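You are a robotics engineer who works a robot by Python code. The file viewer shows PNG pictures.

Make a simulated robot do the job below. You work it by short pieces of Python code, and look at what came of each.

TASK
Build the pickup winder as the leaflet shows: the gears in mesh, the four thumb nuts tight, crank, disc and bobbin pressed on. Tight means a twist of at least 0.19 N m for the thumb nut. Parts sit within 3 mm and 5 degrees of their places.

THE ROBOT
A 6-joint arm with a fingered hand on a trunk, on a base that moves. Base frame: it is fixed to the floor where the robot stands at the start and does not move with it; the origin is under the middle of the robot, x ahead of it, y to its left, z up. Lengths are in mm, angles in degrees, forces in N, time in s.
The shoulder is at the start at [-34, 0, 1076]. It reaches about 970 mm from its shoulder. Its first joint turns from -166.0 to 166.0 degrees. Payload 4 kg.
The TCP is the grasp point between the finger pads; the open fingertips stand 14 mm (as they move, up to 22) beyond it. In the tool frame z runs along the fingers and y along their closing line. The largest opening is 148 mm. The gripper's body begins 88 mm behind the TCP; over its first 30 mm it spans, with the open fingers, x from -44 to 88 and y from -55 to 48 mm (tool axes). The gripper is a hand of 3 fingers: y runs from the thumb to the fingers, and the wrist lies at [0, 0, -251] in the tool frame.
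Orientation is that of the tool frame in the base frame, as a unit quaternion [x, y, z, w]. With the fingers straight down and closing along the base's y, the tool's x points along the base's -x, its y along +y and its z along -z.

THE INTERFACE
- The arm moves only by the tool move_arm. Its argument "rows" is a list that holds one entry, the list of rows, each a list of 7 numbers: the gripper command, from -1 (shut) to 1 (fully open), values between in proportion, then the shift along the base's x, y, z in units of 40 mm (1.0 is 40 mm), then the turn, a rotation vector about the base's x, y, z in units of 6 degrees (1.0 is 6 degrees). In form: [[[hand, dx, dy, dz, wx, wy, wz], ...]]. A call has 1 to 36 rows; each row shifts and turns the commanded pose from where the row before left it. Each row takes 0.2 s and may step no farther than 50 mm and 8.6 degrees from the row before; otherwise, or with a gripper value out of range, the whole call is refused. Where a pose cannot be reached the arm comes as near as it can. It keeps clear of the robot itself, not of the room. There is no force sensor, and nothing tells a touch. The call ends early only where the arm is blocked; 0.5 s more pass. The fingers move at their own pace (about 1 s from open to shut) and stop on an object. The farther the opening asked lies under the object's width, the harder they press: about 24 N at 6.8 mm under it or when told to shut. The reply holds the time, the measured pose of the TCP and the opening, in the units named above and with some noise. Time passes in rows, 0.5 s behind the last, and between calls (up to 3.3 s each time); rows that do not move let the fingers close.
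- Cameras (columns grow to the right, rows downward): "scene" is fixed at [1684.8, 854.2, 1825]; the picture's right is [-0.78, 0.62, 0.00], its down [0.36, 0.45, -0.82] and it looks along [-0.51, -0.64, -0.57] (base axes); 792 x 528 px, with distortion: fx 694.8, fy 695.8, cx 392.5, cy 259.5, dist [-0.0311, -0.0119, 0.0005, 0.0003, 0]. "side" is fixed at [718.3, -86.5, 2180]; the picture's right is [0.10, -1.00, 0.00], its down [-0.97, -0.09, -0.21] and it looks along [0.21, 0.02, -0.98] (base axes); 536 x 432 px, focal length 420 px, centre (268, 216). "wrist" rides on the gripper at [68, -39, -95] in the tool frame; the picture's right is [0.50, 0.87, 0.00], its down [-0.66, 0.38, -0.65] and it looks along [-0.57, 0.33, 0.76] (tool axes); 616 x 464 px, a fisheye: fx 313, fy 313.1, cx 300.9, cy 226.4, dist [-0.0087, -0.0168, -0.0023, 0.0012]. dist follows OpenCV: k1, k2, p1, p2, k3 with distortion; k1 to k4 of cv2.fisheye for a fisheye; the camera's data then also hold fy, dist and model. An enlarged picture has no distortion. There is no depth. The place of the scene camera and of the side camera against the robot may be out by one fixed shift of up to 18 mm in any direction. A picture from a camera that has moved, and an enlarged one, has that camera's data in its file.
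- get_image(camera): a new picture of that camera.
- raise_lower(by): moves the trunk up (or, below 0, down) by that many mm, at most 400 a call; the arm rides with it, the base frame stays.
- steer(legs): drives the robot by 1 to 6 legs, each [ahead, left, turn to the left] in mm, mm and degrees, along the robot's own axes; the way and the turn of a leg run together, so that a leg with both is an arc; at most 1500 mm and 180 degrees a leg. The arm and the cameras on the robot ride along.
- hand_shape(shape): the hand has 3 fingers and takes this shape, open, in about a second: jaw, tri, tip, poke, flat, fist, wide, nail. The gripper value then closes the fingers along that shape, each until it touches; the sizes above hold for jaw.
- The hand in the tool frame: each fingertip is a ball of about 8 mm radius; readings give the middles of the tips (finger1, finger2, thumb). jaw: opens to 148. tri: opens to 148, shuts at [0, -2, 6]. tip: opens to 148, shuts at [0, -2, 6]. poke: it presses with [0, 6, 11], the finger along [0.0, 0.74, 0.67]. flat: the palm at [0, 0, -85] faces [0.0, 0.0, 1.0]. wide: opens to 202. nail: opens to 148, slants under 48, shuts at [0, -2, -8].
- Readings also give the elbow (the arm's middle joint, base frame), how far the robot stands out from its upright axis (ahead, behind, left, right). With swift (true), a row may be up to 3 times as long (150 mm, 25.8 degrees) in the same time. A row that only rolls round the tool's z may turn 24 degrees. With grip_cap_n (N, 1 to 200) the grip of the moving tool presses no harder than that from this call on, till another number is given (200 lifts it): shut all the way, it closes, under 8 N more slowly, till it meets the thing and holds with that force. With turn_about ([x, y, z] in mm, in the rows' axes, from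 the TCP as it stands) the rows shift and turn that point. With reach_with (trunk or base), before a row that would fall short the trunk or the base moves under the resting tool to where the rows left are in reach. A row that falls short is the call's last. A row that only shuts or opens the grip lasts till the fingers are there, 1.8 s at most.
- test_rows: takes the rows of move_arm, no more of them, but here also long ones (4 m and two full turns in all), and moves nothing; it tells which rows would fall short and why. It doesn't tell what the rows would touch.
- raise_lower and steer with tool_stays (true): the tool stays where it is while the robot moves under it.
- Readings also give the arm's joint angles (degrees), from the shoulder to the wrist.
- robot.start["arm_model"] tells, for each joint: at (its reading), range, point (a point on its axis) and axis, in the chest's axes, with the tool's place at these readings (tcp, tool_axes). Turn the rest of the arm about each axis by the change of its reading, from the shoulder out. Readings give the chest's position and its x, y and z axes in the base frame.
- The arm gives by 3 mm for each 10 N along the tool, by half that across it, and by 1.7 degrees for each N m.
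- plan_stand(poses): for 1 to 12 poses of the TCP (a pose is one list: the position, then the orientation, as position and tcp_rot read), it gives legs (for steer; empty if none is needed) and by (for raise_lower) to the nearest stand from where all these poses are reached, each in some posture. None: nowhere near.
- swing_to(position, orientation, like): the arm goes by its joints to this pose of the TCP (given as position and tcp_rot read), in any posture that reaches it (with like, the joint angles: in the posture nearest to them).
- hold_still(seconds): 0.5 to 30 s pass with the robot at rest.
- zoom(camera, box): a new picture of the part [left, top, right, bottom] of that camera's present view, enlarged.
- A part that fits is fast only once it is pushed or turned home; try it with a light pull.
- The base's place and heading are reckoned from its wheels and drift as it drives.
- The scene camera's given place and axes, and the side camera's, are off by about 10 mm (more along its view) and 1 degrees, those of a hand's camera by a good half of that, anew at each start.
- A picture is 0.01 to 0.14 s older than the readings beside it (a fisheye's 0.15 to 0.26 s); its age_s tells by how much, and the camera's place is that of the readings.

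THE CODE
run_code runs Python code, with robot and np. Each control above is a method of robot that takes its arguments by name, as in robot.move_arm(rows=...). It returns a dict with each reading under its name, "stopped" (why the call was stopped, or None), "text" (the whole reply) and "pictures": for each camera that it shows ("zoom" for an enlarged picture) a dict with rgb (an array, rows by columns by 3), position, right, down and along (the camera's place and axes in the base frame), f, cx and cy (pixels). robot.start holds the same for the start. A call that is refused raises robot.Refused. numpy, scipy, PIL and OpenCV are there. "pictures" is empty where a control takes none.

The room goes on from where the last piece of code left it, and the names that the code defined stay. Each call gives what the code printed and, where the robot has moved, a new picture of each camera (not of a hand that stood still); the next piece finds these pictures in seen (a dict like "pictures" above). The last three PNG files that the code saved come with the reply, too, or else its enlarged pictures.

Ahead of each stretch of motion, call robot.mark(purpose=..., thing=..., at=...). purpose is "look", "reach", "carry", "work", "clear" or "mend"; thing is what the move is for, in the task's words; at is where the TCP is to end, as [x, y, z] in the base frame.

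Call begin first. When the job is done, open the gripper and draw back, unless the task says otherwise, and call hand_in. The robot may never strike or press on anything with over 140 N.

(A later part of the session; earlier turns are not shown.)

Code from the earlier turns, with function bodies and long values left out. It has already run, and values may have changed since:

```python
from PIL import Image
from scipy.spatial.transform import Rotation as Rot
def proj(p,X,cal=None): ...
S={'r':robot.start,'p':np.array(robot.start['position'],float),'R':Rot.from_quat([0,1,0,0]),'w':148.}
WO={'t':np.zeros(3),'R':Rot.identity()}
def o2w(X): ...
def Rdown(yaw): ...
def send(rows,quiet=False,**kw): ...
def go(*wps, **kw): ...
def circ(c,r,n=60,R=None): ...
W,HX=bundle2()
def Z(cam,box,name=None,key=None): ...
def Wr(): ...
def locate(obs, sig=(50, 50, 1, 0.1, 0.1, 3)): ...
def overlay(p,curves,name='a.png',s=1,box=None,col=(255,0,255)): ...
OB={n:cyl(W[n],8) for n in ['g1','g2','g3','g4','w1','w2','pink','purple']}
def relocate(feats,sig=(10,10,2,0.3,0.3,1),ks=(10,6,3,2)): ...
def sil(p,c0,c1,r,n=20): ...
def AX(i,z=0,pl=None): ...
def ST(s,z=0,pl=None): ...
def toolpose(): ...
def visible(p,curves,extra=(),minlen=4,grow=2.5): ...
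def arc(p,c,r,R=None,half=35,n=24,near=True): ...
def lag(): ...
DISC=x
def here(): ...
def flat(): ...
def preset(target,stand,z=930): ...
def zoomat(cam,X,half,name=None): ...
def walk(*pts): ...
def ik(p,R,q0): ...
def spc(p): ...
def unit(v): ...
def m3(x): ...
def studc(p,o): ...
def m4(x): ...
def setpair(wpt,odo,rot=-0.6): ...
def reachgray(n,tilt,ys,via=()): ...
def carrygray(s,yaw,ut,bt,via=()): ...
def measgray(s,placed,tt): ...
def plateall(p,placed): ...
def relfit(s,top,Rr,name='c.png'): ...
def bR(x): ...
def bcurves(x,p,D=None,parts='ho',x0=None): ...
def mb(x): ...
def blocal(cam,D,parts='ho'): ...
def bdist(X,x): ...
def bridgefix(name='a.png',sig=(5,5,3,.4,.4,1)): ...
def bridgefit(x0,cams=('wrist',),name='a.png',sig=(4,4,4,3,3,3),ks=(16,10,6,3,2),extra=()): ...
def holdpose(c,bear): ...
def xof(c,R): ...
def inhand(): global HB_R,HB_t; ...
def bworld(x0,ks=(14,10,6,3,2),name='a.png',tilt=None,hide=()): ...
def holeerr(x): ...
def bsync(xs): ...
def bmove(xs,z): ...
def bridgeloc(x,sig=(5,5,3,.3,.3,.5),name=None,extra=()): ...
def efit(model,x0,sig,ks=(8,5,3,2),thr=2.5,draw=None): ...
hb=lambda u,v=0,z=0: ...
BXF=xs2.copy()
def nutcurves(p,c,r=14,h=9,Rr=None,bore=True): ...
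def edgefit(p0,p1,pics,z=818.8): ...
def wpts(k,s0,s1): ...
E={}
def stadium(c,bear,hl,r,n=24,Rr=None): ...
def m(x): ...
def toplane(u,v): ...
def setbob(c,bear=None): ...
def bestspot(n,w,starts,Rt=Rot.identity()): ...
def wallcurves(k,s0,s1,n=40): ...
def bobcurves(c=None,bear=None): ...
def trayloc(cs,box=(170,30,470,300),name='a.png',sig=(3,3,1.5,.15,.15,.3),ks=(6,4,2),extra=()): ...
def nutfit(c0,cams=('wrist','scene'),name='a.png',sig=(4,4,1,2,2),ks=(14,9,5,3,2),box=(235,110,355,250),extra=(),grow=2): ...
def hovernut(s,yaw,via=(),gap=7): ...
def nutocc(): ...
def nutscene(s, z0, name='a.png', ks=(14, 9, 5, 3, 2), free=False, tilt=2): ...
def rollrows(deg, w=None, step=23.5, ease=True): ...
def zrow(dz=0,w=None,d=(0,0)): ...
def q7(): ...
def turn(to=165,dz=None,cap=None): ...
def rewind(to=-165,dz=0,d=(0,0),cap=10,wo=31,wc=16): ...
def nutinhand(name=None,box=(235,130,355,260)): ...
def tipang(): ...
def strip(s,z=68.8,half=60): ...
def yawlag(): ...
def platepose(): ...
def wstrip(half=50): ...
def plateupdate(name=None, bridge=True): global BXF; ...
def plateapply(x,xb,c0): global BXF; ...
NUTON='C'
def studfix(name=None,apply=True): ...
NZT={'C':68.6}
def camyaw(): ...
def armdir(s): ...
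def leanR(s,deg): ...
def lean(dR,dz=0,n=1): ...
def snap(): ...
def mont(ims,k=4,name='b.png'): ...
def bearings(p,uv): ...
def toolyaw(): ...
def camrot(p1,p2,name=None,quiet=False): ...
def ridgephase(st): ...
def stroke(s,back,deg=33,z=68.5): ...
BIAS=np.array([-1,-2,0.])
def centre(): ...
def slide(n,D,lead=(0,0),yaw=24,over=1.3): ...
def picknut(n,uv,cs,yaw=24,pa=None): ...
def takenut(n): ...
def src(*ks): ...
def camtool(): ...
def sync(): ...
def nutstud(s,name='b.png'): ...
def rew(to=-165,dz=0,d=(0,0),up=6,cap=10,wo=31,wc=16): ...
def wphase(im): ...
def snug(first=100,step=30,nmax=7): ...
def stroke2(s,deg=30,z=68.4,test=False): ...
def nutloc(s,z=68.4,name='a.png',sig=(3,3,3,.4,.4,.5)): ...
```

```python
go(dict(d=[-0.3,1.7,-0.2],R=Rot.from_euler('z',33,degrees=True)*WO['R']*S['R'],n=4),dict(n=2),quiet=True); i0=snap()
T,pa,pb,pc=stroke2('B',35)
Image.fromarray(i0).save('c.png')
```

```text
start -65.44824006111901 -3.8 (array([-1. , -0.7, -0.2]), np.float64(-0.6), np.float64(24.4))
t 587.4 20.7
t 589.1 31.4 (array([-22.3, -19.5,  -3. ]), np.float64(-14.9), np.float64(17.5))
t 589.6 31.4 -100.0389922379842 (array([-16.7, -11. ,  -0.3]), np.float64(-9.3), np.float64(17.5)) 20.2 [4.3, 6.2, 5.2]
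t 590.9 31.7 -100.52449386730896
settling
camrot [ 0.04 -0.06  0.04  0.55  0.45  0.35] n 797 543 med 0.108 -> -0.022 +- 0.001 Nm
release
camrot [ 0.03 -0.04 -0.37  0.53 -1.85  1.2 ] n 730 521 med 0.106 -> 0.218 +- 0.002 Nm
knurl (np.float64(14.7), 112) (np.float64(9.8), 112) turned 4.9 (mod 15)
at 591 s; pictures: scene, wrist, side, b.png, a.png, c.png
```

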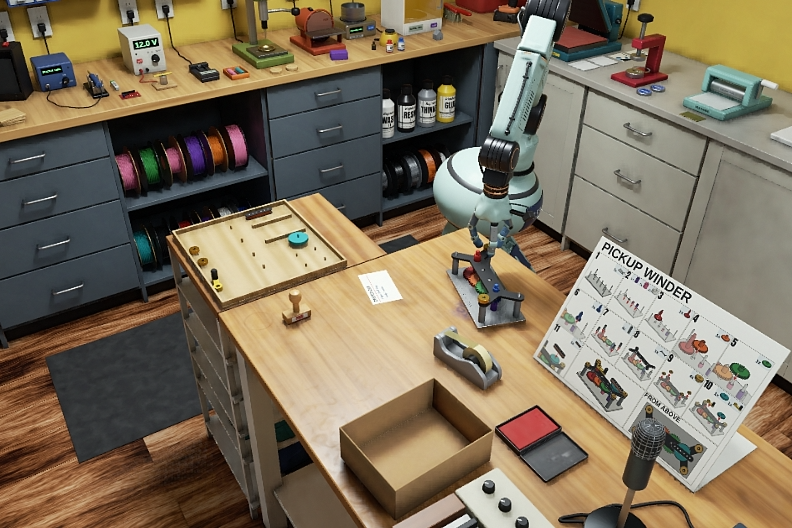

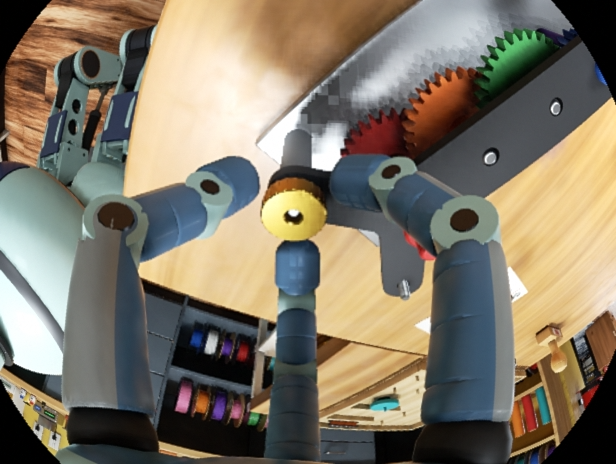

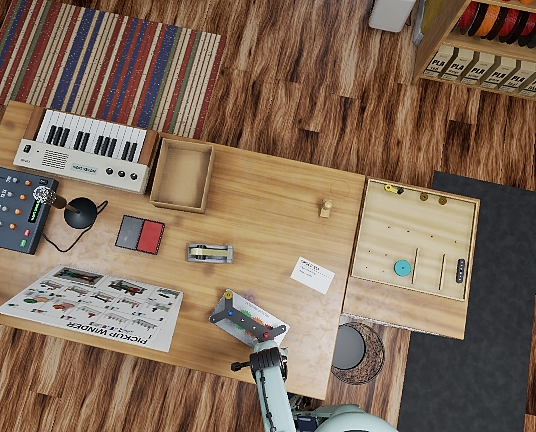

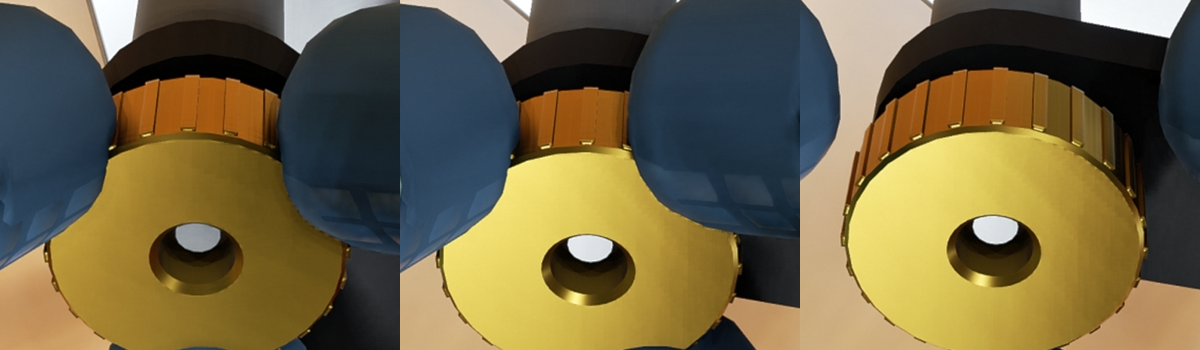

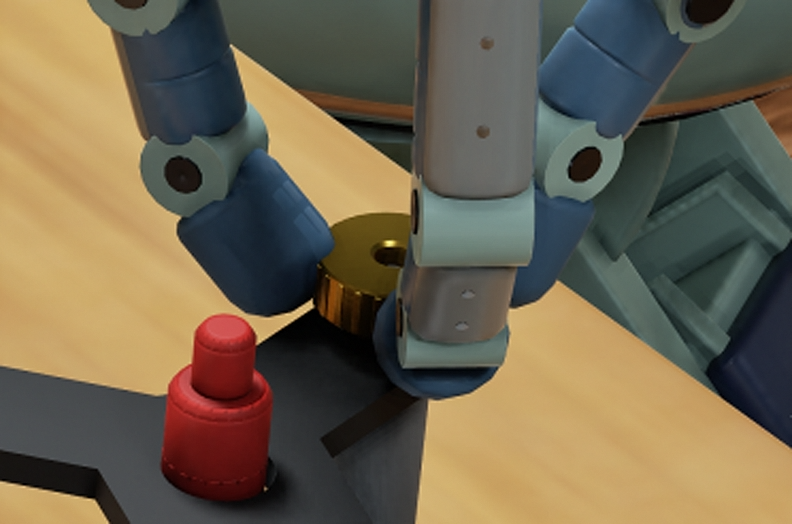

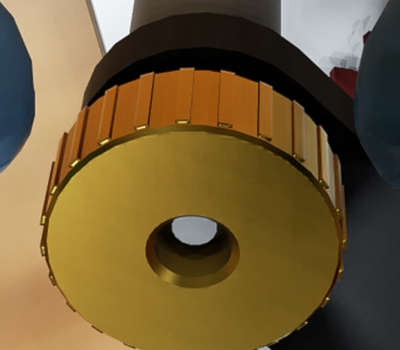

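```python
def ridges(im):
    # angle of the knurl against the camera, from the bright tops of the ridges
    from scipy.ndimage import label,center_of_mass
    f=im.astype(float); g=f.sum(2); sat=(f[...,0]-f[...,2])/(f[...,0]+1)
    m=(sat<0.25)&(g>150); m[:150]=0; m[300:]=0; m[:,:140]=0; m[:,270:]=0; l,n=label(m); k=np.argmax(np.bincount(l.ravel())[1:])+1; v,u=center_of_mass(l==k)
    return u,v
e0=snap()
go(dict(d=[0,-0.3,-0.2],R=Rot.from_euler('z',37.5,degrees=True)*WO['R']*S['R'],n=5),dict(n=2),quiet=True); i0=snap()
T,pa,pb,pc=stroke2('B',37.5)
mont([e0,i0,snap()],3,'c.png')
```

```text
start -62.87453305446736 -5.6 (array([ 1.4, -1.7,  0. ]), np.float64(-0.1), np.float64(23.8))
t 593.5 20.9
t 595.2 31.8 (array([-25. , -22.4,   1.7]), np.float64(-15.2), np.float64(16.9))
t 595.7 31.7 -99.796374442345 (array([-18.8, -20.3,   1.7]), np.float64(-12.4), np.float64(16.9)) 20.3 [3.5, 4.8, 5.4]
t 597.1 32.0 -100.3706608685024
settling
camrot [ 0.01 -0.02  0.21 -0.21  0.32  0.09] n 802 525 med 0.131 -> -0.125 +- 0.001 Nm
release
camrot [ 0.05 -0.05 -0.36 -0.05 -1.34  1.48] n 723 511 med 0.109 -> 0.215 +- 0.002 Nm
knurl (np.float64(7.2), 96) (np.float64(8.0), 140) turned 14.0 (mod 15)
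at 597 s; pictures: scene, wrist, side, b.png, a.png, c.png
```

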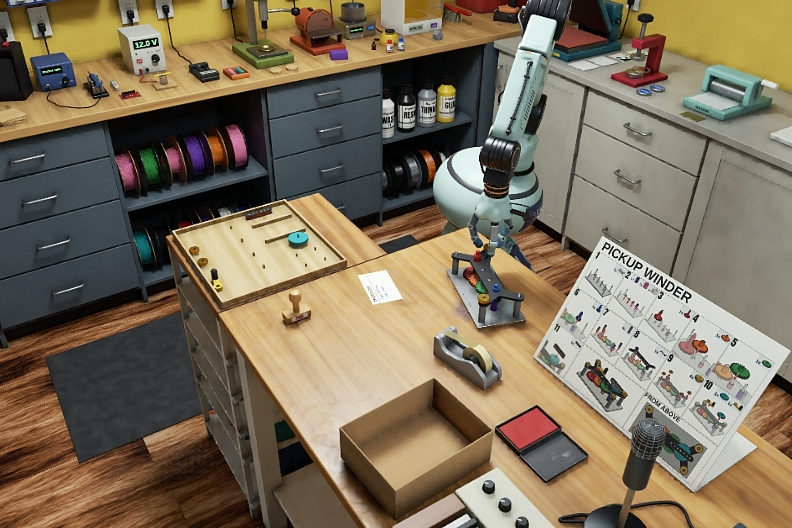

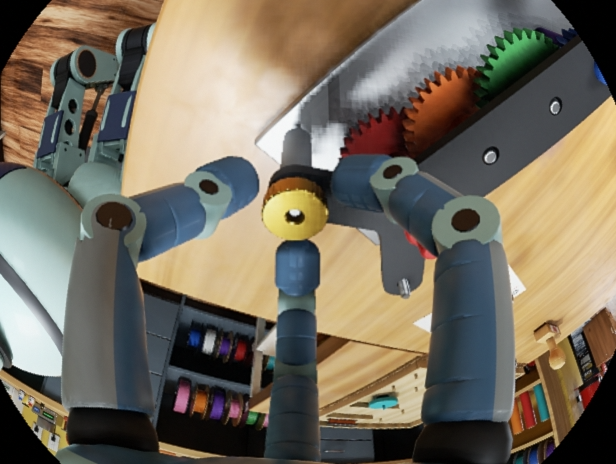

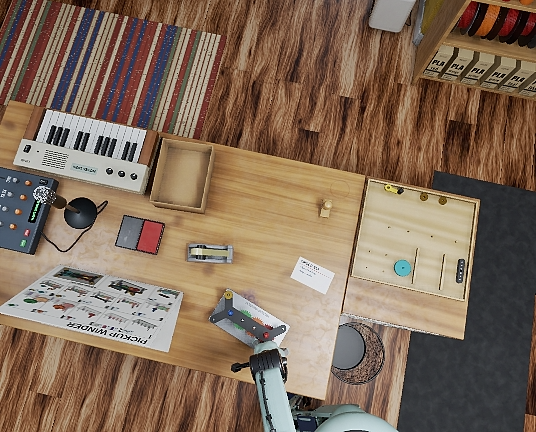

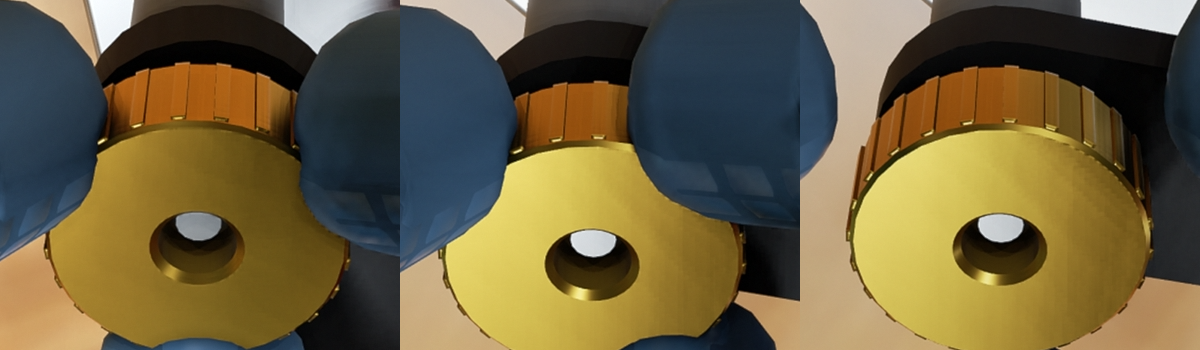

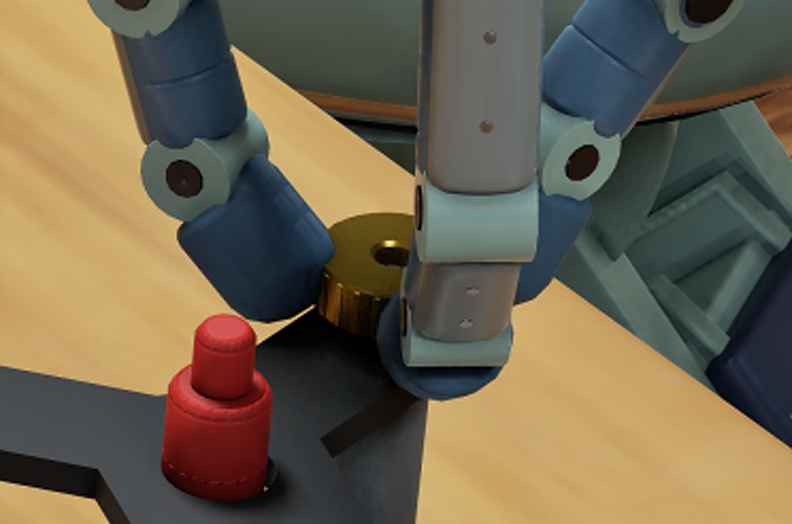

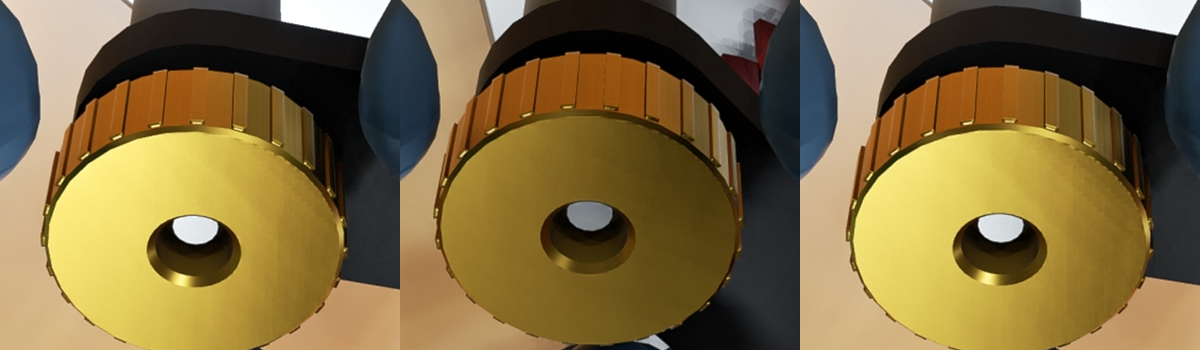

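```python
e0=snap()
go(dict(d=[0,0,0],R=Rot.from_euler('z',45,degrees=True)*WO['R']*S['R'],n=6),dict(n=1),quiet=True); i0=snap()
T,pa,pb,pc=stroke2('B',50)
mont([e0,i0,snap()],3,'c.png')
```

```text
start -55.54294755903056 -13.6 (array([-2.1,  1.5,  1.1]), np.float64(0.2), np.float64(24.9))
t 599.8 26.7
t 601.5 35.9 (array([-29.6, -25.1,   2.3]), np.float64(-17.5), np.float64(16.9))
t 602.0 35.9 -105.24930115617539 (array([-13.1, -16.1,   0.9]), np.float64(-9.4), np.float64(17.1)) 26.6 [3.0, 3.8, 4.2]
t 603.3 36.1 -105.24959014106568
settling
camrot [ 0.02 -0.04  0.13 -0.01  0.24  0.08] n 805 535 med 0.124 -> -0.078 +- 0.001 Nm
release
camrot [-0.02  0.02 -0.2  -0.74 -1.15  1.7 ] n 760 512 med 0.114 -> 0.114 +- 0.002 Nm
knurl (np.float64(3.7), 150) (np.float64(1.5), 82) turned 2.2 (mod 15)
at 603 s; pictures: scene, wrist, side, b.png, a.png, c.png
```

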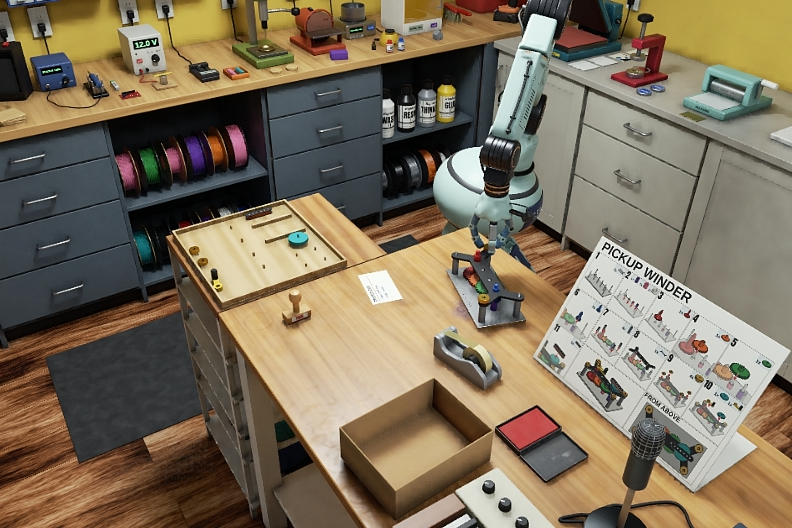

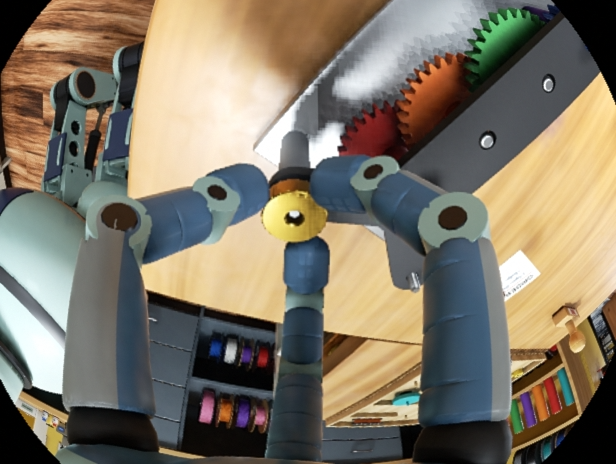

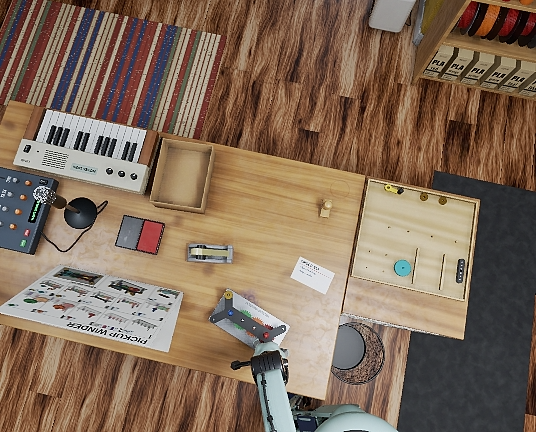

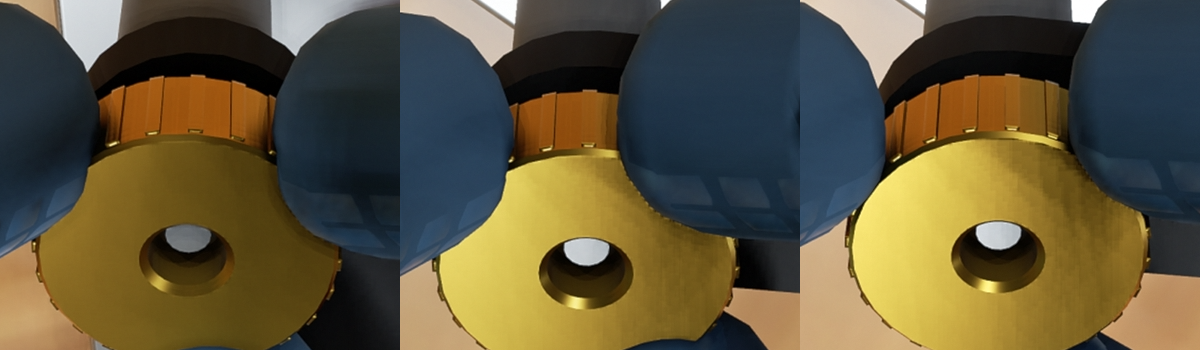

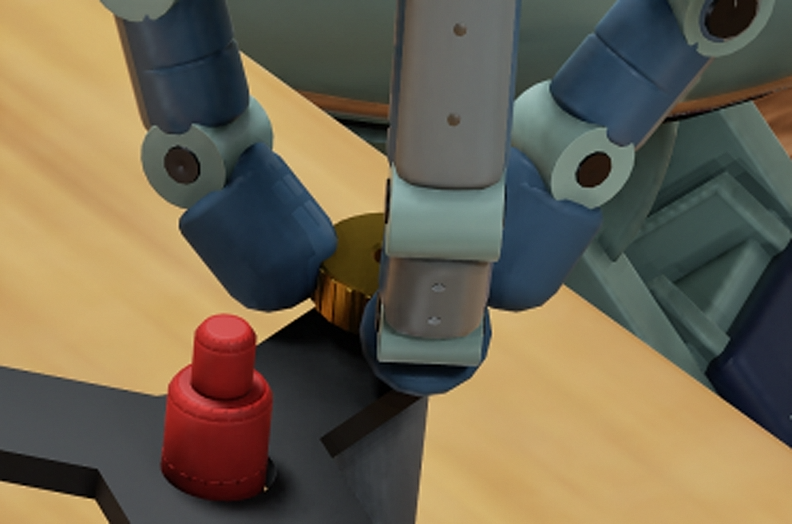

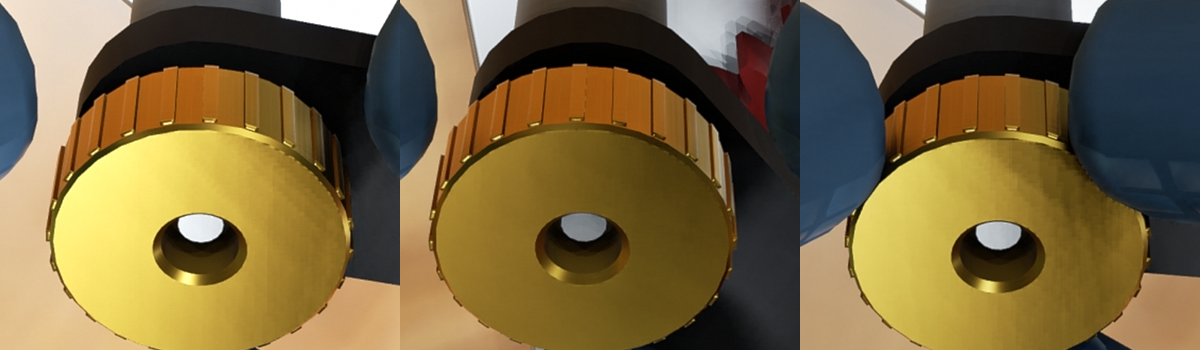

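```python
robot.mark(purpose='clear',thing='thumb nut',at=[float(v) for v in ST('B',135)])
r=send(zrow(0,48)+zrow(0,48)+zrow(0,48),quiet=True); print(r['width'],q7(),tipang()); pd_=Wr(); camrot(pb,pd_); mont([e0,snap()],2,'c.png')
z=nutscene('B',68.3,'a.png')
```

```text
47.8 36.1 (array([-0.4, -0.2,  0.2]), np.float64(-0.1), np.float64(31.4))
camrot [-0.03  0.03 -0.17 -0.83 -1.56  1.72] n 711 510 med 0.103 -> 0.099 +- 0.002 Nm
nut B top 68.31 [-0.13  0.14] [0.3 0.1] inl 45/50 med 0.35
at 605 s; pictures: scene, wrist, side, c.png, a.png
```

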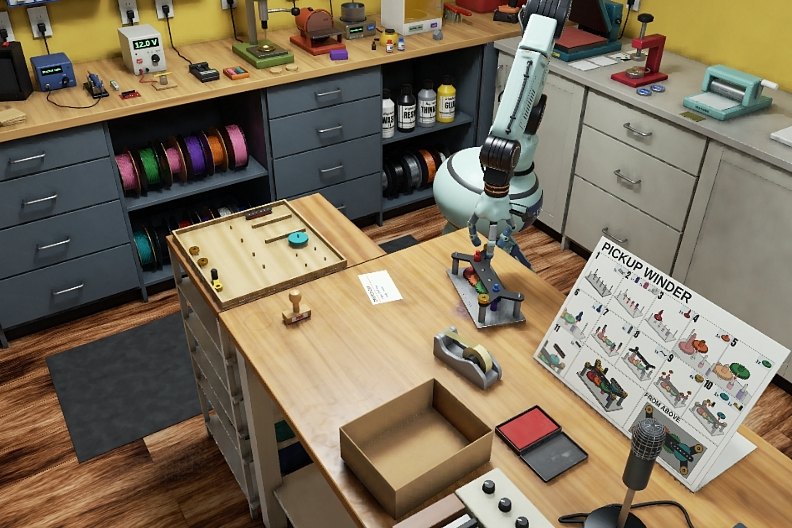

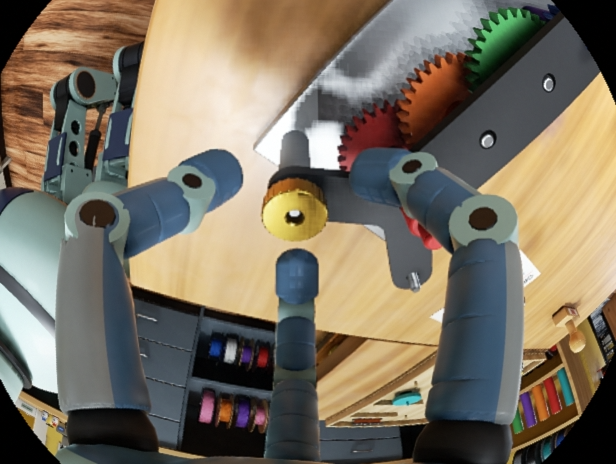

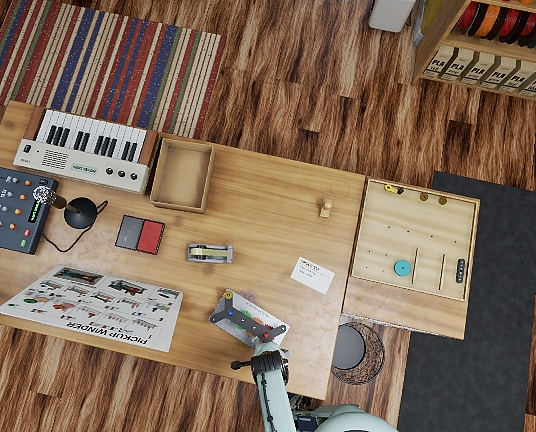

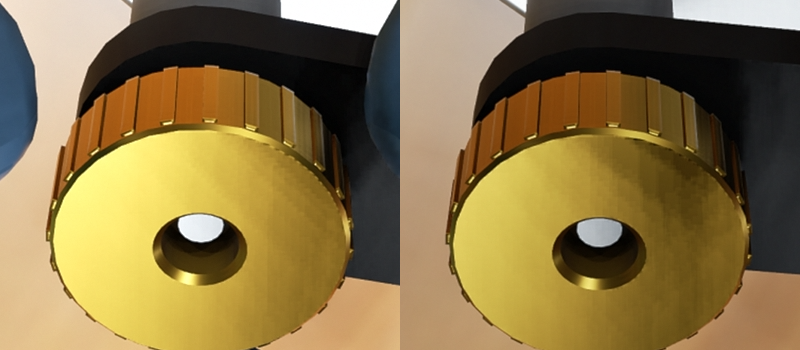

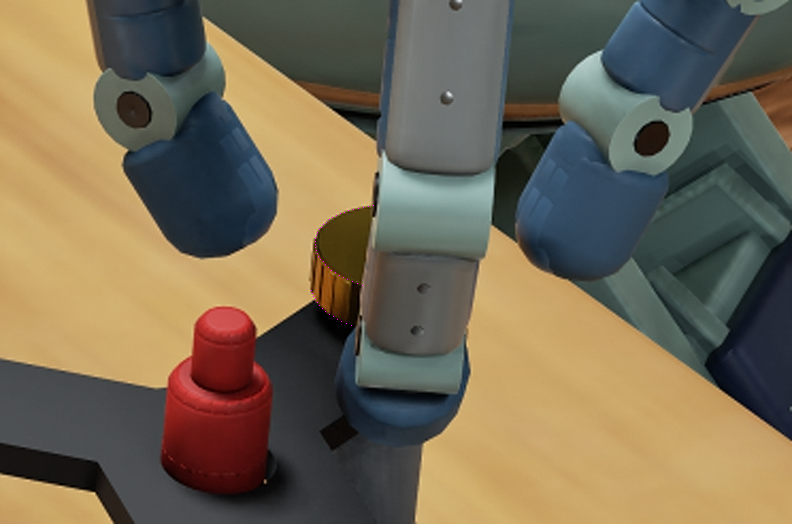

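```python
NUTON=''.join(NUTON)+'B'; NZT['B']=68.3
print(W['n2'],W['n1'],OB['n2'])
ST2=(485,-960); tg=W['n2']+[-30,-10,0]
robot.mark(purpose='clear',thing='thumb nut',at=[float(v) for v in ST('B',135)])
h0=here(); pp=preset(tg,ST2,945); print(pp)
go(dict(d=[0,0,35],w=55,n=2),quiet=True)
robot.mark(purpose='reach',thing='thumb nut',at=[float(v) for v in W['n2']+[0,0,15]])
r=go(dict(p=[h0[0]+35,h0[1]+12,945],yaw=-85,w=50),dict(p=pp,yaw=24,w=0),quiet=True,grip_cap_n=8); print(r['joint angles'],r['width'])
r=walk((110,-560),(390,-990),ST2)
print(here(),toolyaw())
pr=Wr(); overlay(pr,[circ(W[k],13,24) for k in('n1','n2')]+[circ(W[k],2.5,10) for k in('pegR','pegO','pegB') if k in W],'a.png',2); print([k for k in W])
```

```text
[1126.44 -657.48  818.9 ] [1133.24 -594.01  818.9 ] ('cyl', array([1126.44, -657.48]), 13.3, np.float64(818.9))
[np.float64(825.6789494979855), np.float64(-32.32312313078967), 945]
[85.7, 56.6, 0.0, 47.0, 10.8, 76.5, -90.4] 0.0
t 615.9 pos [1099.8, -648.6, 945.4] cmd [1099.8 -648.6  945.4] rot err [0. 0. 0.] yaw 24.71 w 0.0 stopped None
  tips [[6.9, 2.7, 5.8], [-6.4, 3.0, 5.9], [0.5, -6.9, 6.1]] q [85.7, 56.6, 0.0, 47.1, 10.8, 76.4, -90.3] base [494.1, -948.8, 112.5]
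  chest [518.9, -1004.8, 1081.2] out [260.0, 301.0, 358.0, 727.0]
base (array([ 493.7 , -961.46]), np.float64(111.63))
[1103.89 -670.49  945.59] 23.843713132113606
['ax1', 'ax2', 'ax3', 'ax4', 'b1', 'b2', 'b3', 'b4', 'bA', 'bB', 'bC', 'bD', 'blue', 'bob', 'c1', 'c2', 'c3', 'c4', 'crankhub', 'disc', 'f1_0', 'f2_0', 'g1', 'g2', 'g3', 'g4', 'green', 'k1', 'k2', 'k3', 'k4', 'knob', 'n1', 'n2', 'n3', 'n4', 'orange', 'peg1', 'peg3', 'pink', 'purple', 'red', 'studA', 'studB', 'studC', 'studD', 'tc', 'th_0', 'w1', 'w2', 'oNL', 'oFL', 'oFR', 'oNR', 'd1f', 'd2f', 'd1n', 'd2n', 'redtip', 'peg2']
at 616 s; pictures: scene, wrist, side, a.png
```

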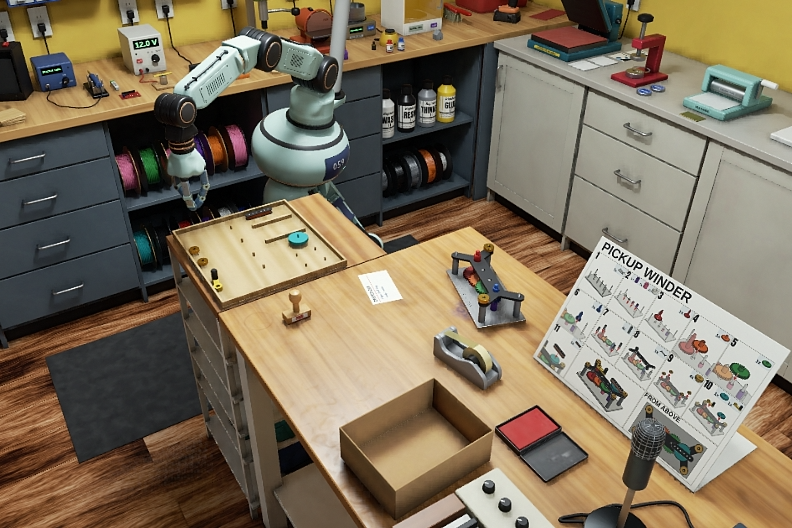

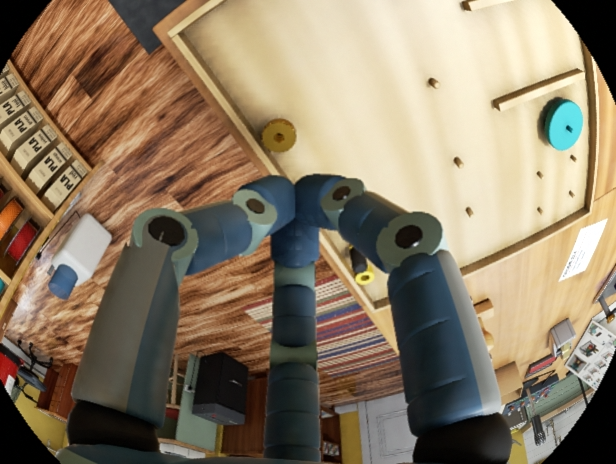

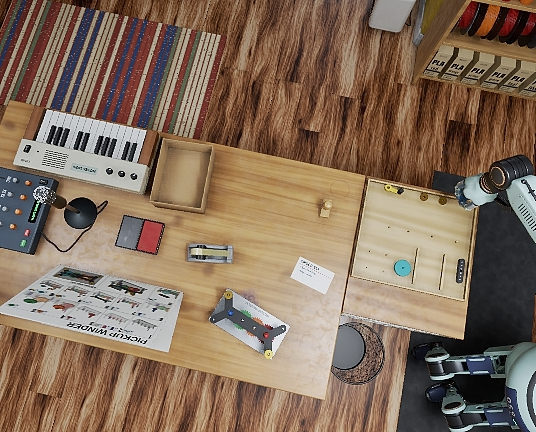

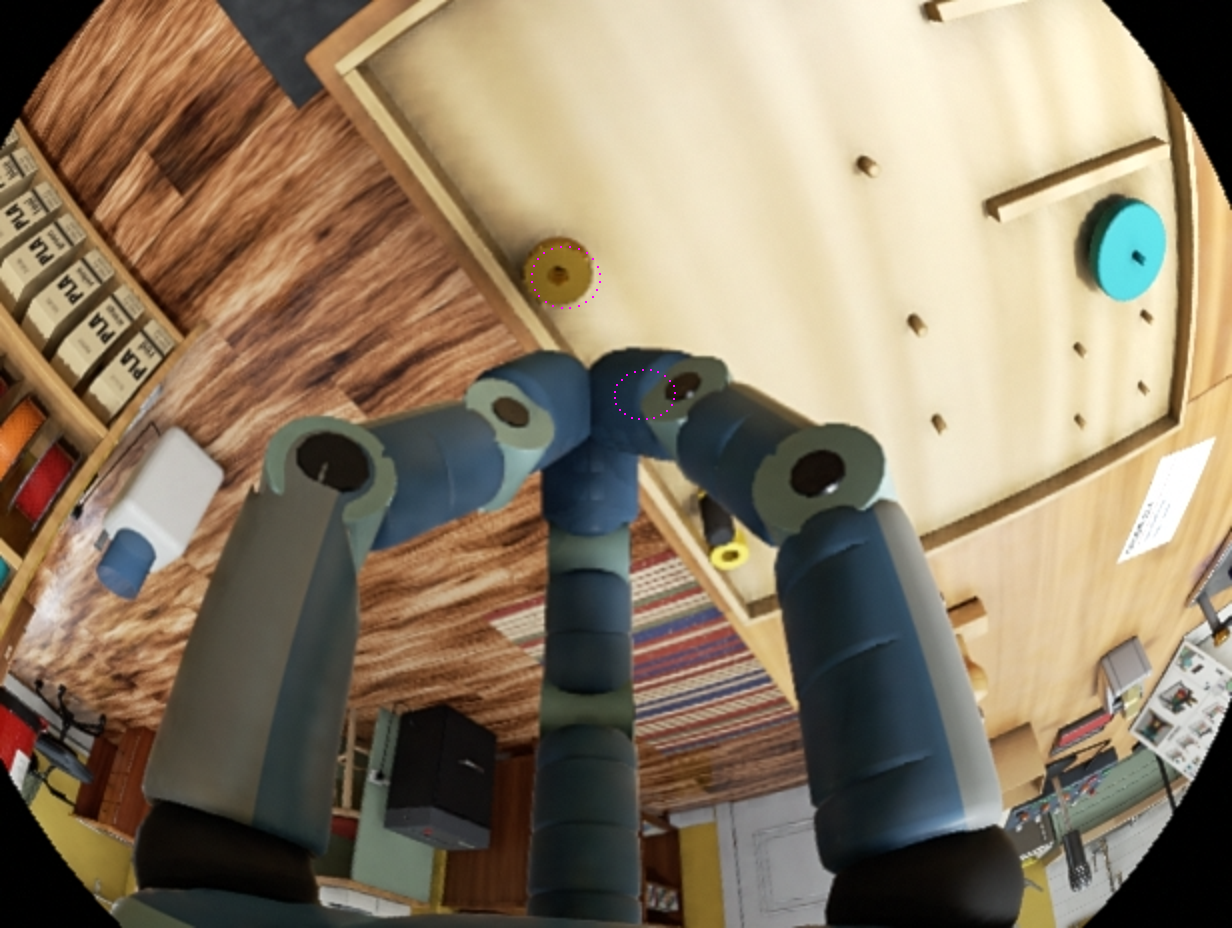

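```python
print({k:OB[k] for k in('wF','wR','wL','wN')}); print({k:E[k] for k in E}); print(W['disc'],W['crankhub'],W['knob'],DISC if 'DISC' in globals() else None)
pr=Wr()
locate([(pr,W['n2'],(279,137)),(pr,W['crankhub'],(364.5,276)),(pr,np.array([885.4,-528.5,832]),(571,130))],sig=(12,12,1.5,.1,.1,.6)); flat()
def farcs(): return wallcurves('wF',-OB['wF'][3]+3,OB['wF'][3]-3,90)+wallcurves('wR',-OB['wR'][3]+3,OB['wR'][3]-3,90)+[circ(W[k],13,40) for k in('n1','n2') if k in OB]+[circ(np.array([885.4,-528.5,824]),27,50)]
pa=trayloc(farcs(),box=(150,0,450,300),ks=(8,5,3,2))
print(here()-W['n2'],camtool()[0]-W['n2'])
```

```text
[[  2,   3,   3],
        [  2,   2,   4],
        [  1,   0,   2],
        ...,
        [181, 132,  84],
        [182, 133,  85],
        [180, 132,  84]],

       ...,

       [[207, 188, 138],
        [208, 189, 139],
        [208, 190, 139],
        ...,
        [ 71, 179, 185],
        [ 70, 178, 184],
        [ 70, 178, 183]],

       [[208, 189, 139],
        [206, 188, 137],
        [208, 189, 138],
        ...,
        [ 70, 180, 185],
        [ 70, 178, 184],
        [ 71, 179, 185]],

       [[208, 188, 138],
        [208, 189, 138],
        [208, 189, 138],
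        ...,
        [ 71, 181, 186],
        [ 72, 179, 185],
        [ 70, 178, 183]]], shape=(524, 792, 3), dtype=uint8), '_f': array([[[  1.52,   2.47,   3.49],
        [  1.62,   2.1 ,   3.22],
        [  1.85,   1.76,   2.89],
        ...,
        [181.6 , 133.56,  85.32],
        [181.96, 133.93,  85.82],
        [181.89, 133.87,  85.85]],

       [[  1.74,   2.45,   3.46],
        [  1.75,   1.99,   3.21],
        [  1.8 ,   1.45,   2.8 ],
        ...,
        [181.44, 133.13,  85.11],
        [181.86, 133.67,  85.65],
        [181.8 , 133.69,  85.69]],

       [[  1.61,   2.34,   3.22],
        [  1.56,   1.83,   3.07],
        [  1.6 ,   1.29,   2.72],
        ...,
        [180.92, 131.95,  84.51],
        [181.04, 132.57,  84.85],
        [180.84, 132.69,  84.84]],

       ...,

       [[207.06, 188.33, 138.04],
        [207.19, 188.7 , 138.19],
        [207.32, 189.27, 138.45],
        ...,
        [ 69.38, 177.28, 183.16],
        [ 69.82, 177.54, 183.38],
        [ 69.96, 177.53, 183.27]],

       [[207.37, 188.51, 138.12],
        [207.35, 188.67, 138.01],
        [207.57, 189.06, 138.15],
        ...,
        [ 70.21, 179.11, 184.54],
        [ 70.43, 178.64, 184.35],
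        [ 70.47, 178.4 , 184.14]],

       [[207.56, 188.52, 138.04],
        [207.51, 188.66, 137.91],
        [207.79, 189.04, 138.09],
        ...,
        [ 70.58, 179.77, 185.03],
        [ 70.76, 178.96, 184.6 ],
        [ 70.71, 178.56, 184.25]]], shape=(524, 792, 3), dtype=float32)}, array([[ 836.55, -660.77,  818.24],
       [ 839.23, -661.08,  818.24],
       [ 841.9 , -661.39,  818.24],
       [ 844.58, -661.7 ,  818.24],
       [ 847.25, -662.01,  818.24],
       [ 849.92, -662.31,  818.24],
       [ 852.6 , -662.62,  818.24],
       [ 855.27, -662.93,  818.24],
       [ 857.95, -663.24,  818.24],
       [ 860.62, -663.55,  818.24],
       [ 863.3 , -663.86,  818.24],
       [ 865.97, -664.17,  818.24],
       [ 868.65, -664.48,  818.24],
       [ 871.32, -664.79,  818.24],
       [ 874.  , -665.1 ,  818.24],
       [ 876.67, -665.41,  818.24],
       [ 879.35, -665.72,  818.24],
       [ 882.02, -666.03,  818.24],
       [ 884.69, -666.34,  818.24],
       [ 887.37, -666.65,  818.24],
       [ 890.04, -666.96,  818.24],
       [ 892.72, -667.27,  818.24],
       [ 895.39, -667.58,  818.24],
       [ 898.07, -667.89,  818.24],
       [ 900.74, -668.2 ,  818.24],
       [ 903.42, -668.5 ,  818.24],
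       [ 906.09, -668.81,  818.24],
       [ 908.77, -669.12,  818.24],
       [ 911.44, -669.43,  818.24],
       [ 914.12, -669.74,  818.24],
       [ 916.79, -670.05,  818.24],
       [ 919.46, -670.36,  818.24],
       [ 922.14, -670.67,  818.24],
       [ 924.81, -670.98,  818.24],
       [ 927.49, -671.29,  818.24],
       [ 930.16, -671.6 ,  818.24],
       [ 932.84, -671.91,  818.24],
       [ 935.51, -672.22,  818.24],
       [ 938.19, -672.53,  818.24],
       [ 940.86, -672.84,  818.24]])), ({'position': array([1684.7,  854.2, 1825. ]), 'right': array([-0.78,  0.62,  0.  ]), 'down': array([ 0.36,  0.45, -0.82]), 'along': array([-0.51, -0.64, -0.57]), 'f': 9773.1, 'cx': 2107.6, 'cy': 825.0, 'age_s': 0.02, 'rgb': array([[[  1,   3,   4],
        [  1,   2,   3],
        [  2,   2,   3],
        ...,
        [182, 134,  85],
        [182, 134,  86],
        [181, 133,  85]],

       [[  2,   3,   4],
        [  2,   2,   3],
        [  2,   1,   3],
        ...,
        [181, 133,  85],
        [183, 135,  87],
        [182, 134,  86]],

       [[  2,   3,   3],
        [  2,   2,   4],
        [  1,   0,   2],
        ...,
        [181, 132,  84],
        [182, 133,  85],
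        [180, 132,  84]],

       ...,

       [[207, 188, 138],
        [208, 189, 139],
        [208, 190, 139],
        ...,
        [ 71, 179, 185],
        [ 70, 178, 184],
        [ 70, 178, 183]],

       [[208, 189, 139],
        [206, 188, 137],
        [208, 189, 138],
        ...,
        [ 70, 180, 185],
        [ 70, 178, 184],
        [ 71, 179, 185]],

       [[208, 188, 138],
        [208, 189, 138],
        [208, 189, 138],
        ...,
        [ 71, 181, 186],
        [ 72, 179, 185],
        [ 70, 178, 183]]], shape=(524, 792, 3), dtype=uint8), '_f': array([[[  1.52,   2.47,   3.49],
        [  1.62,   2.1 ,   3.22],
        [  1.85,   1.76,   2.89],
        ...,
        [181.6 , 133.56,  85.32],
        [181.96, 133.93,  85.82],
        [181.89, 133.87,  85.85]],

       [[  1.74,   2.45,   3.46],
        [  1.75,   1.99,   3.21],
        [  1.8 ,   1.45,   2.8 ],
        ...,
        [181.44, 133.13,  85.11],
        [181.86, 133.67,  85.65],
        [181.8 , 133.69,  85.69]],

       [[  1.61,   2.34,   3.22],
        [  1.56,   1.83,   3.07],
        [  1.6 ,   1.29,   2.72],
        ...,
        [180.92, 131.95,  84.51],
        [181.04, 132.57,  84.85],
        [180.84, 132.69,  84.84]],

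       ...,

       [[207.06, 188.33, 138.04],
        [207.19, 188.7 , 138.19],
        [207.32, 189.27, 138.45],
        ...,
        [ 69.38, 177.28, 183.16],
        [ 69.82, 177.54, 183.38],
        [ 69.96, 177.53, 183.27]],

       [[207.37, 188.51, 138.12],
        [207.35, 188.67, 138.01],
        [207.57, 189.06, 138.15],
        ...,
        [ 70.21, 179.11, 184.54],
        [ 70.43, 178.64, 184.35],
        [ 70.47, 178.4 , 184.14]],

       [[207.56, 188.52, 138.04],
        [207.51, 188.66, 137.91],
        [207.79, 189.04, 138.09],
        ...,
        [ 70.58, 179.77, 185.03],
        [ 70.76, 178.96, 184.6 ],
        [ 70.71, 178.56, 184.25]]], shape=(524, 792, 3), dtype=float32)}, array([[ 837.33, -653.24,  818.24],
       [ 840.01, -653.55,  818.24],
       [ 842.68, -653.85,  818.24],
       [ 845.36, -654.16,  818.24],
       [ 848.03, -654.47,  818.24],
       [ 850.71, -654.78,  818.24],
       [ 853.38, -655.09,  818.24],
       [ 856.06, -655.4 ,  818.24],
       [ 858.73, -655.71,  818.24],
       [ 861.41, -656.02,  818.24],
       [ 864.08, -656.33,  818.24],
       [ 866.76, -656.64,  818.24],
       [ 869.43, -656.95,  818.24],
       [ 872.1 , -657.26,  818.24],
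       [ 874.78, -657.57,  818.24],
       [ 877.45, -657.88,  818.24],
       [ 880.13, -658.19,  818.24],
       [ 882.8 , -658.5 ,  818.24],
       [ 885.48, -658.81,  818.24],
       [ 888.15, -659.12,  818.24],
       [ 890.83, -659.43,  818.24],
       [ 893.5 , -659.74,  818.24],
       [ 896.18, -660.04,  818.24],
       [ 898.85, -660.35,  818.24],
       [ 901.53, -660.66,  818.24],
       [ 904.2 , -660.97,  818.24],
       [ 906.88, -661.28,  818.24],
       [ 909.55, -661.59,  818.24],
       [ 912.22, -661.9 ,  818.24],
       [ 914.9 , -662.21,  818.24],
       [ 917.57, -662.52,  818.24],
       [ 920.25, -662.83,  818.24],
       [ 922.92, -663.14,  818.24],
       [ 925.6 , -663.45,  818.24],
       [ 928.27, -663.76,  818.24],
       [ 930.95, -664.07,  818.24],
       [ 933.62, -664.38,  818.24],
       [ 936.3 , -664.69,  818.24],
       [ 938.97, -665.  ,  818.24],
       [ 941.65, -665.31,  818.24]]))])}
[ 885.02 -528.31  832.05] [1154.06 -471.72  817.6 ] [1140.92 -510.21  838.41] [ 885.4  -528.52  823.98   26.89]
corr [-1.52  2.    1.25  0.02 -0.   -0.01] res [[-0.0, -0.2], [-0.0, 0.9], [0.2, -0.1]]
reloc [ 0.27  0.   -1.    0.    0.16  0.06] inl 424/441 med 0.15 | WO rot [ 0.    0.16 -0.82] tcp world [1102.64 -668.49  945.84] odom [1099.8, -648.6, 945.4]
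[-23.8  -11.01 126.94] [-24.53  -7.97 125.04]
at 616 s; pictures: a.png
```

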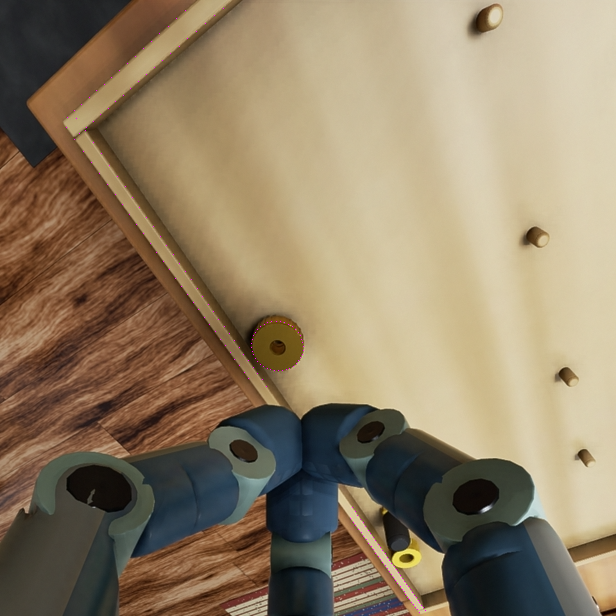

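```python
def centre(): t,R=camtool(); return t+R.apply(BIAS)
def slide(n,D,lead=(0,0),yaw=24,over=1.25,top=None,thing='thumb nut',wo=36,press=2.2):
    D=np.array([*D,0.]); c=W[n] if top is None else np.array(top,float)
    t,R=toolpose(); Rc=Rdown(yaw)*R.inv()*WO['R']*S['R']; d=c+[*lead,15.4]-centre()
    go(dict(d=d+[0,0,14],R=Rc,v=40),dict(d=[0,0,-9],n=1),dict(d=[0,0,-5-press],n=3),dict(n=2),quiet=True); print('press',centre()-c,lag())
    return c,D
def drag(c,D,over=1.25,thing='thumb nut',wo=36):
    robot.mark(purpose='work',thing=thing,at=[float(v) for v in c+D+[0,0,15]])
    L=np.linalg.norm(D)*over; go(dict(d=D*over,n=int(np.ceil(L/4.5))),dict(n=1),quiet=True); print('slid',centre()-c,lag())
    robot.mark(purpose='reach',thing=thing,at=[float(v) for v in c+D+[0,0,3]])
    go(dict(d=[0,0,6],n=1),dict(d=-D*(over-1.08)+[0,0,3],w=wo,n=2),dict(n=3),quiet=True); print(S['r']['fingertips'])
    return c+D
l0=lag(); print(l0)
c,D=slide('n2',(-17,2))
pa=trayloc(farcs()[:4]+farcs()[4:5]+farcs()[6:],box=(170,30,470,300),sig=(2,2,2,.15,.15,.3)); print(centre()-c)
zoomat('scene',c,14,'b.png')
```

```text
[0. 0. 0.]
press [ 0.   -1.39 13.83] [-1.07  0.87  0.29]
reloc [-0.52  0.98  0.55  0.05 -0.   -0.03] inl 207/247 med 0.20 | WO rot [ 0.05 -0.   -0.85] tcp world [1123.87 -657.22  834.89] odom [1121.4, -638.0, 833.9]
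[-0.51 -0.41 14.38]
at 618 s; pictures: scene, wrist, side, a.png, b.png
```

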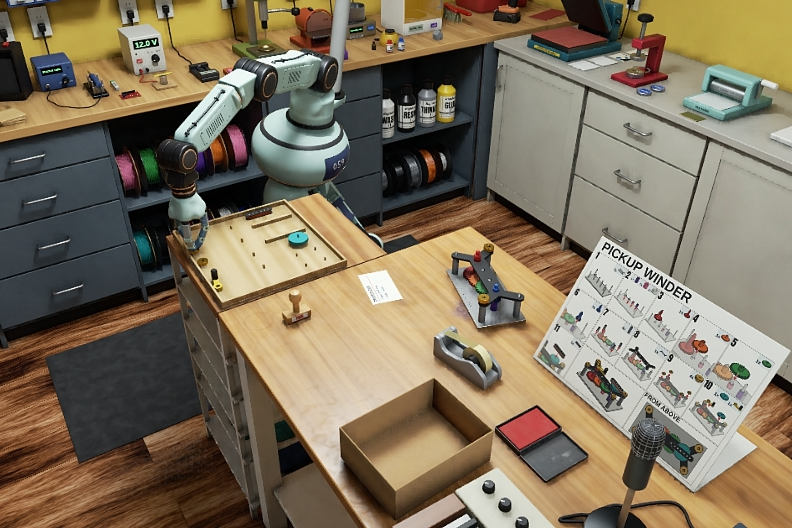

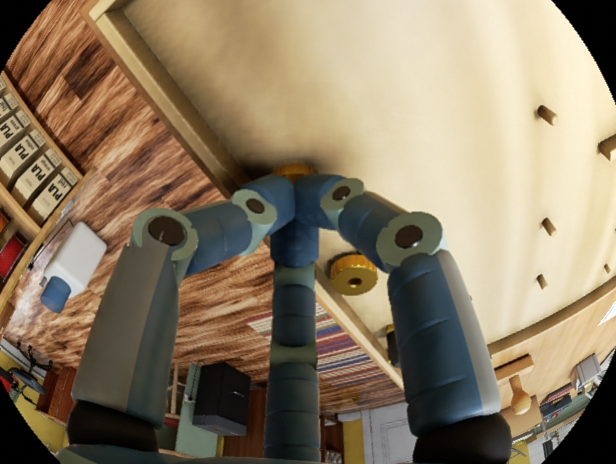

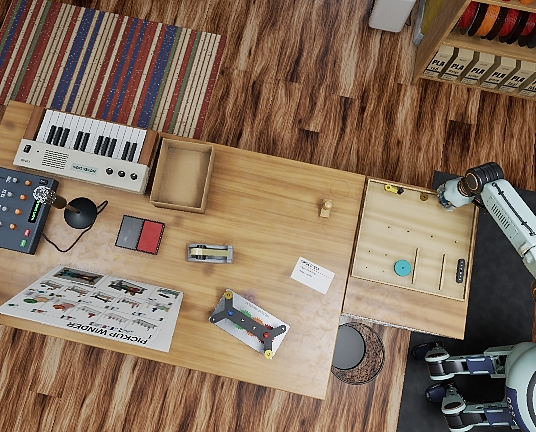

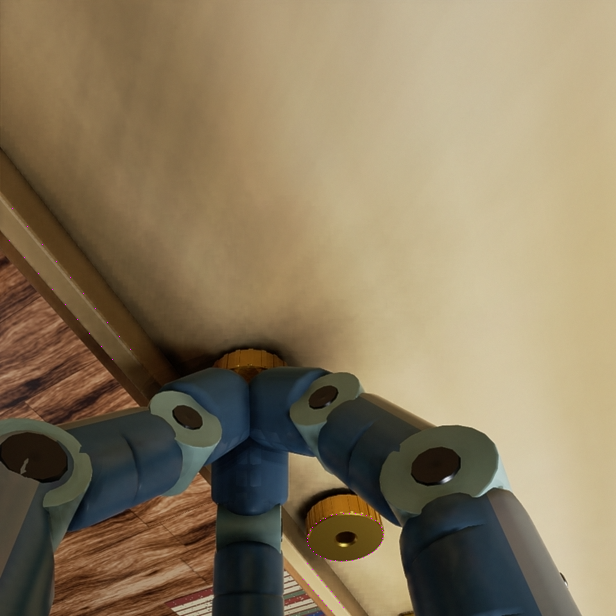

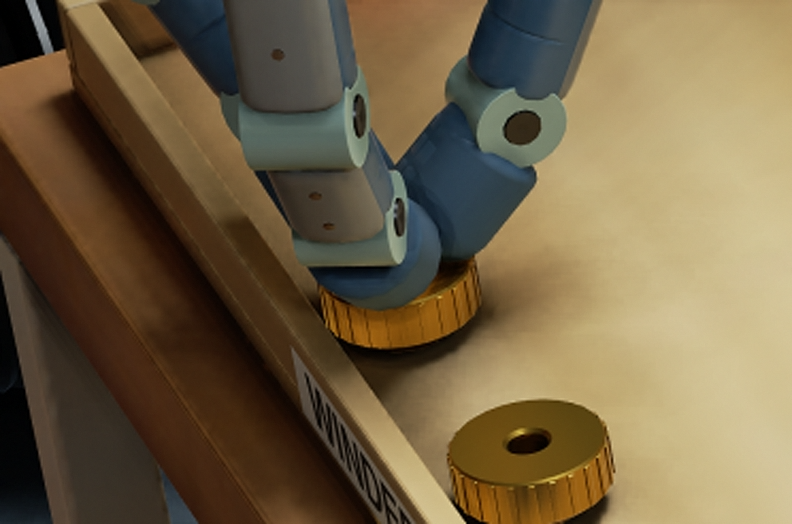

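```python
g=drag(c,D)
pa=Z('wrist',(235,110,355,250)); overlay(pa,[circ(g,13,50),circ(g,4,20)],'a.png'); print(proj(pa,g))
```

```text
slid [-21.64   1.9   14.91] [ 0.51 -0.01  0.79]
[[22.0, 13.0, 6.1], [-21.5, 12.9, 5.7], [0.8, -26.5, 5.5]]
[298.1  357.76]
at 621 s; pictures: scene, wrist, side, a.png
```

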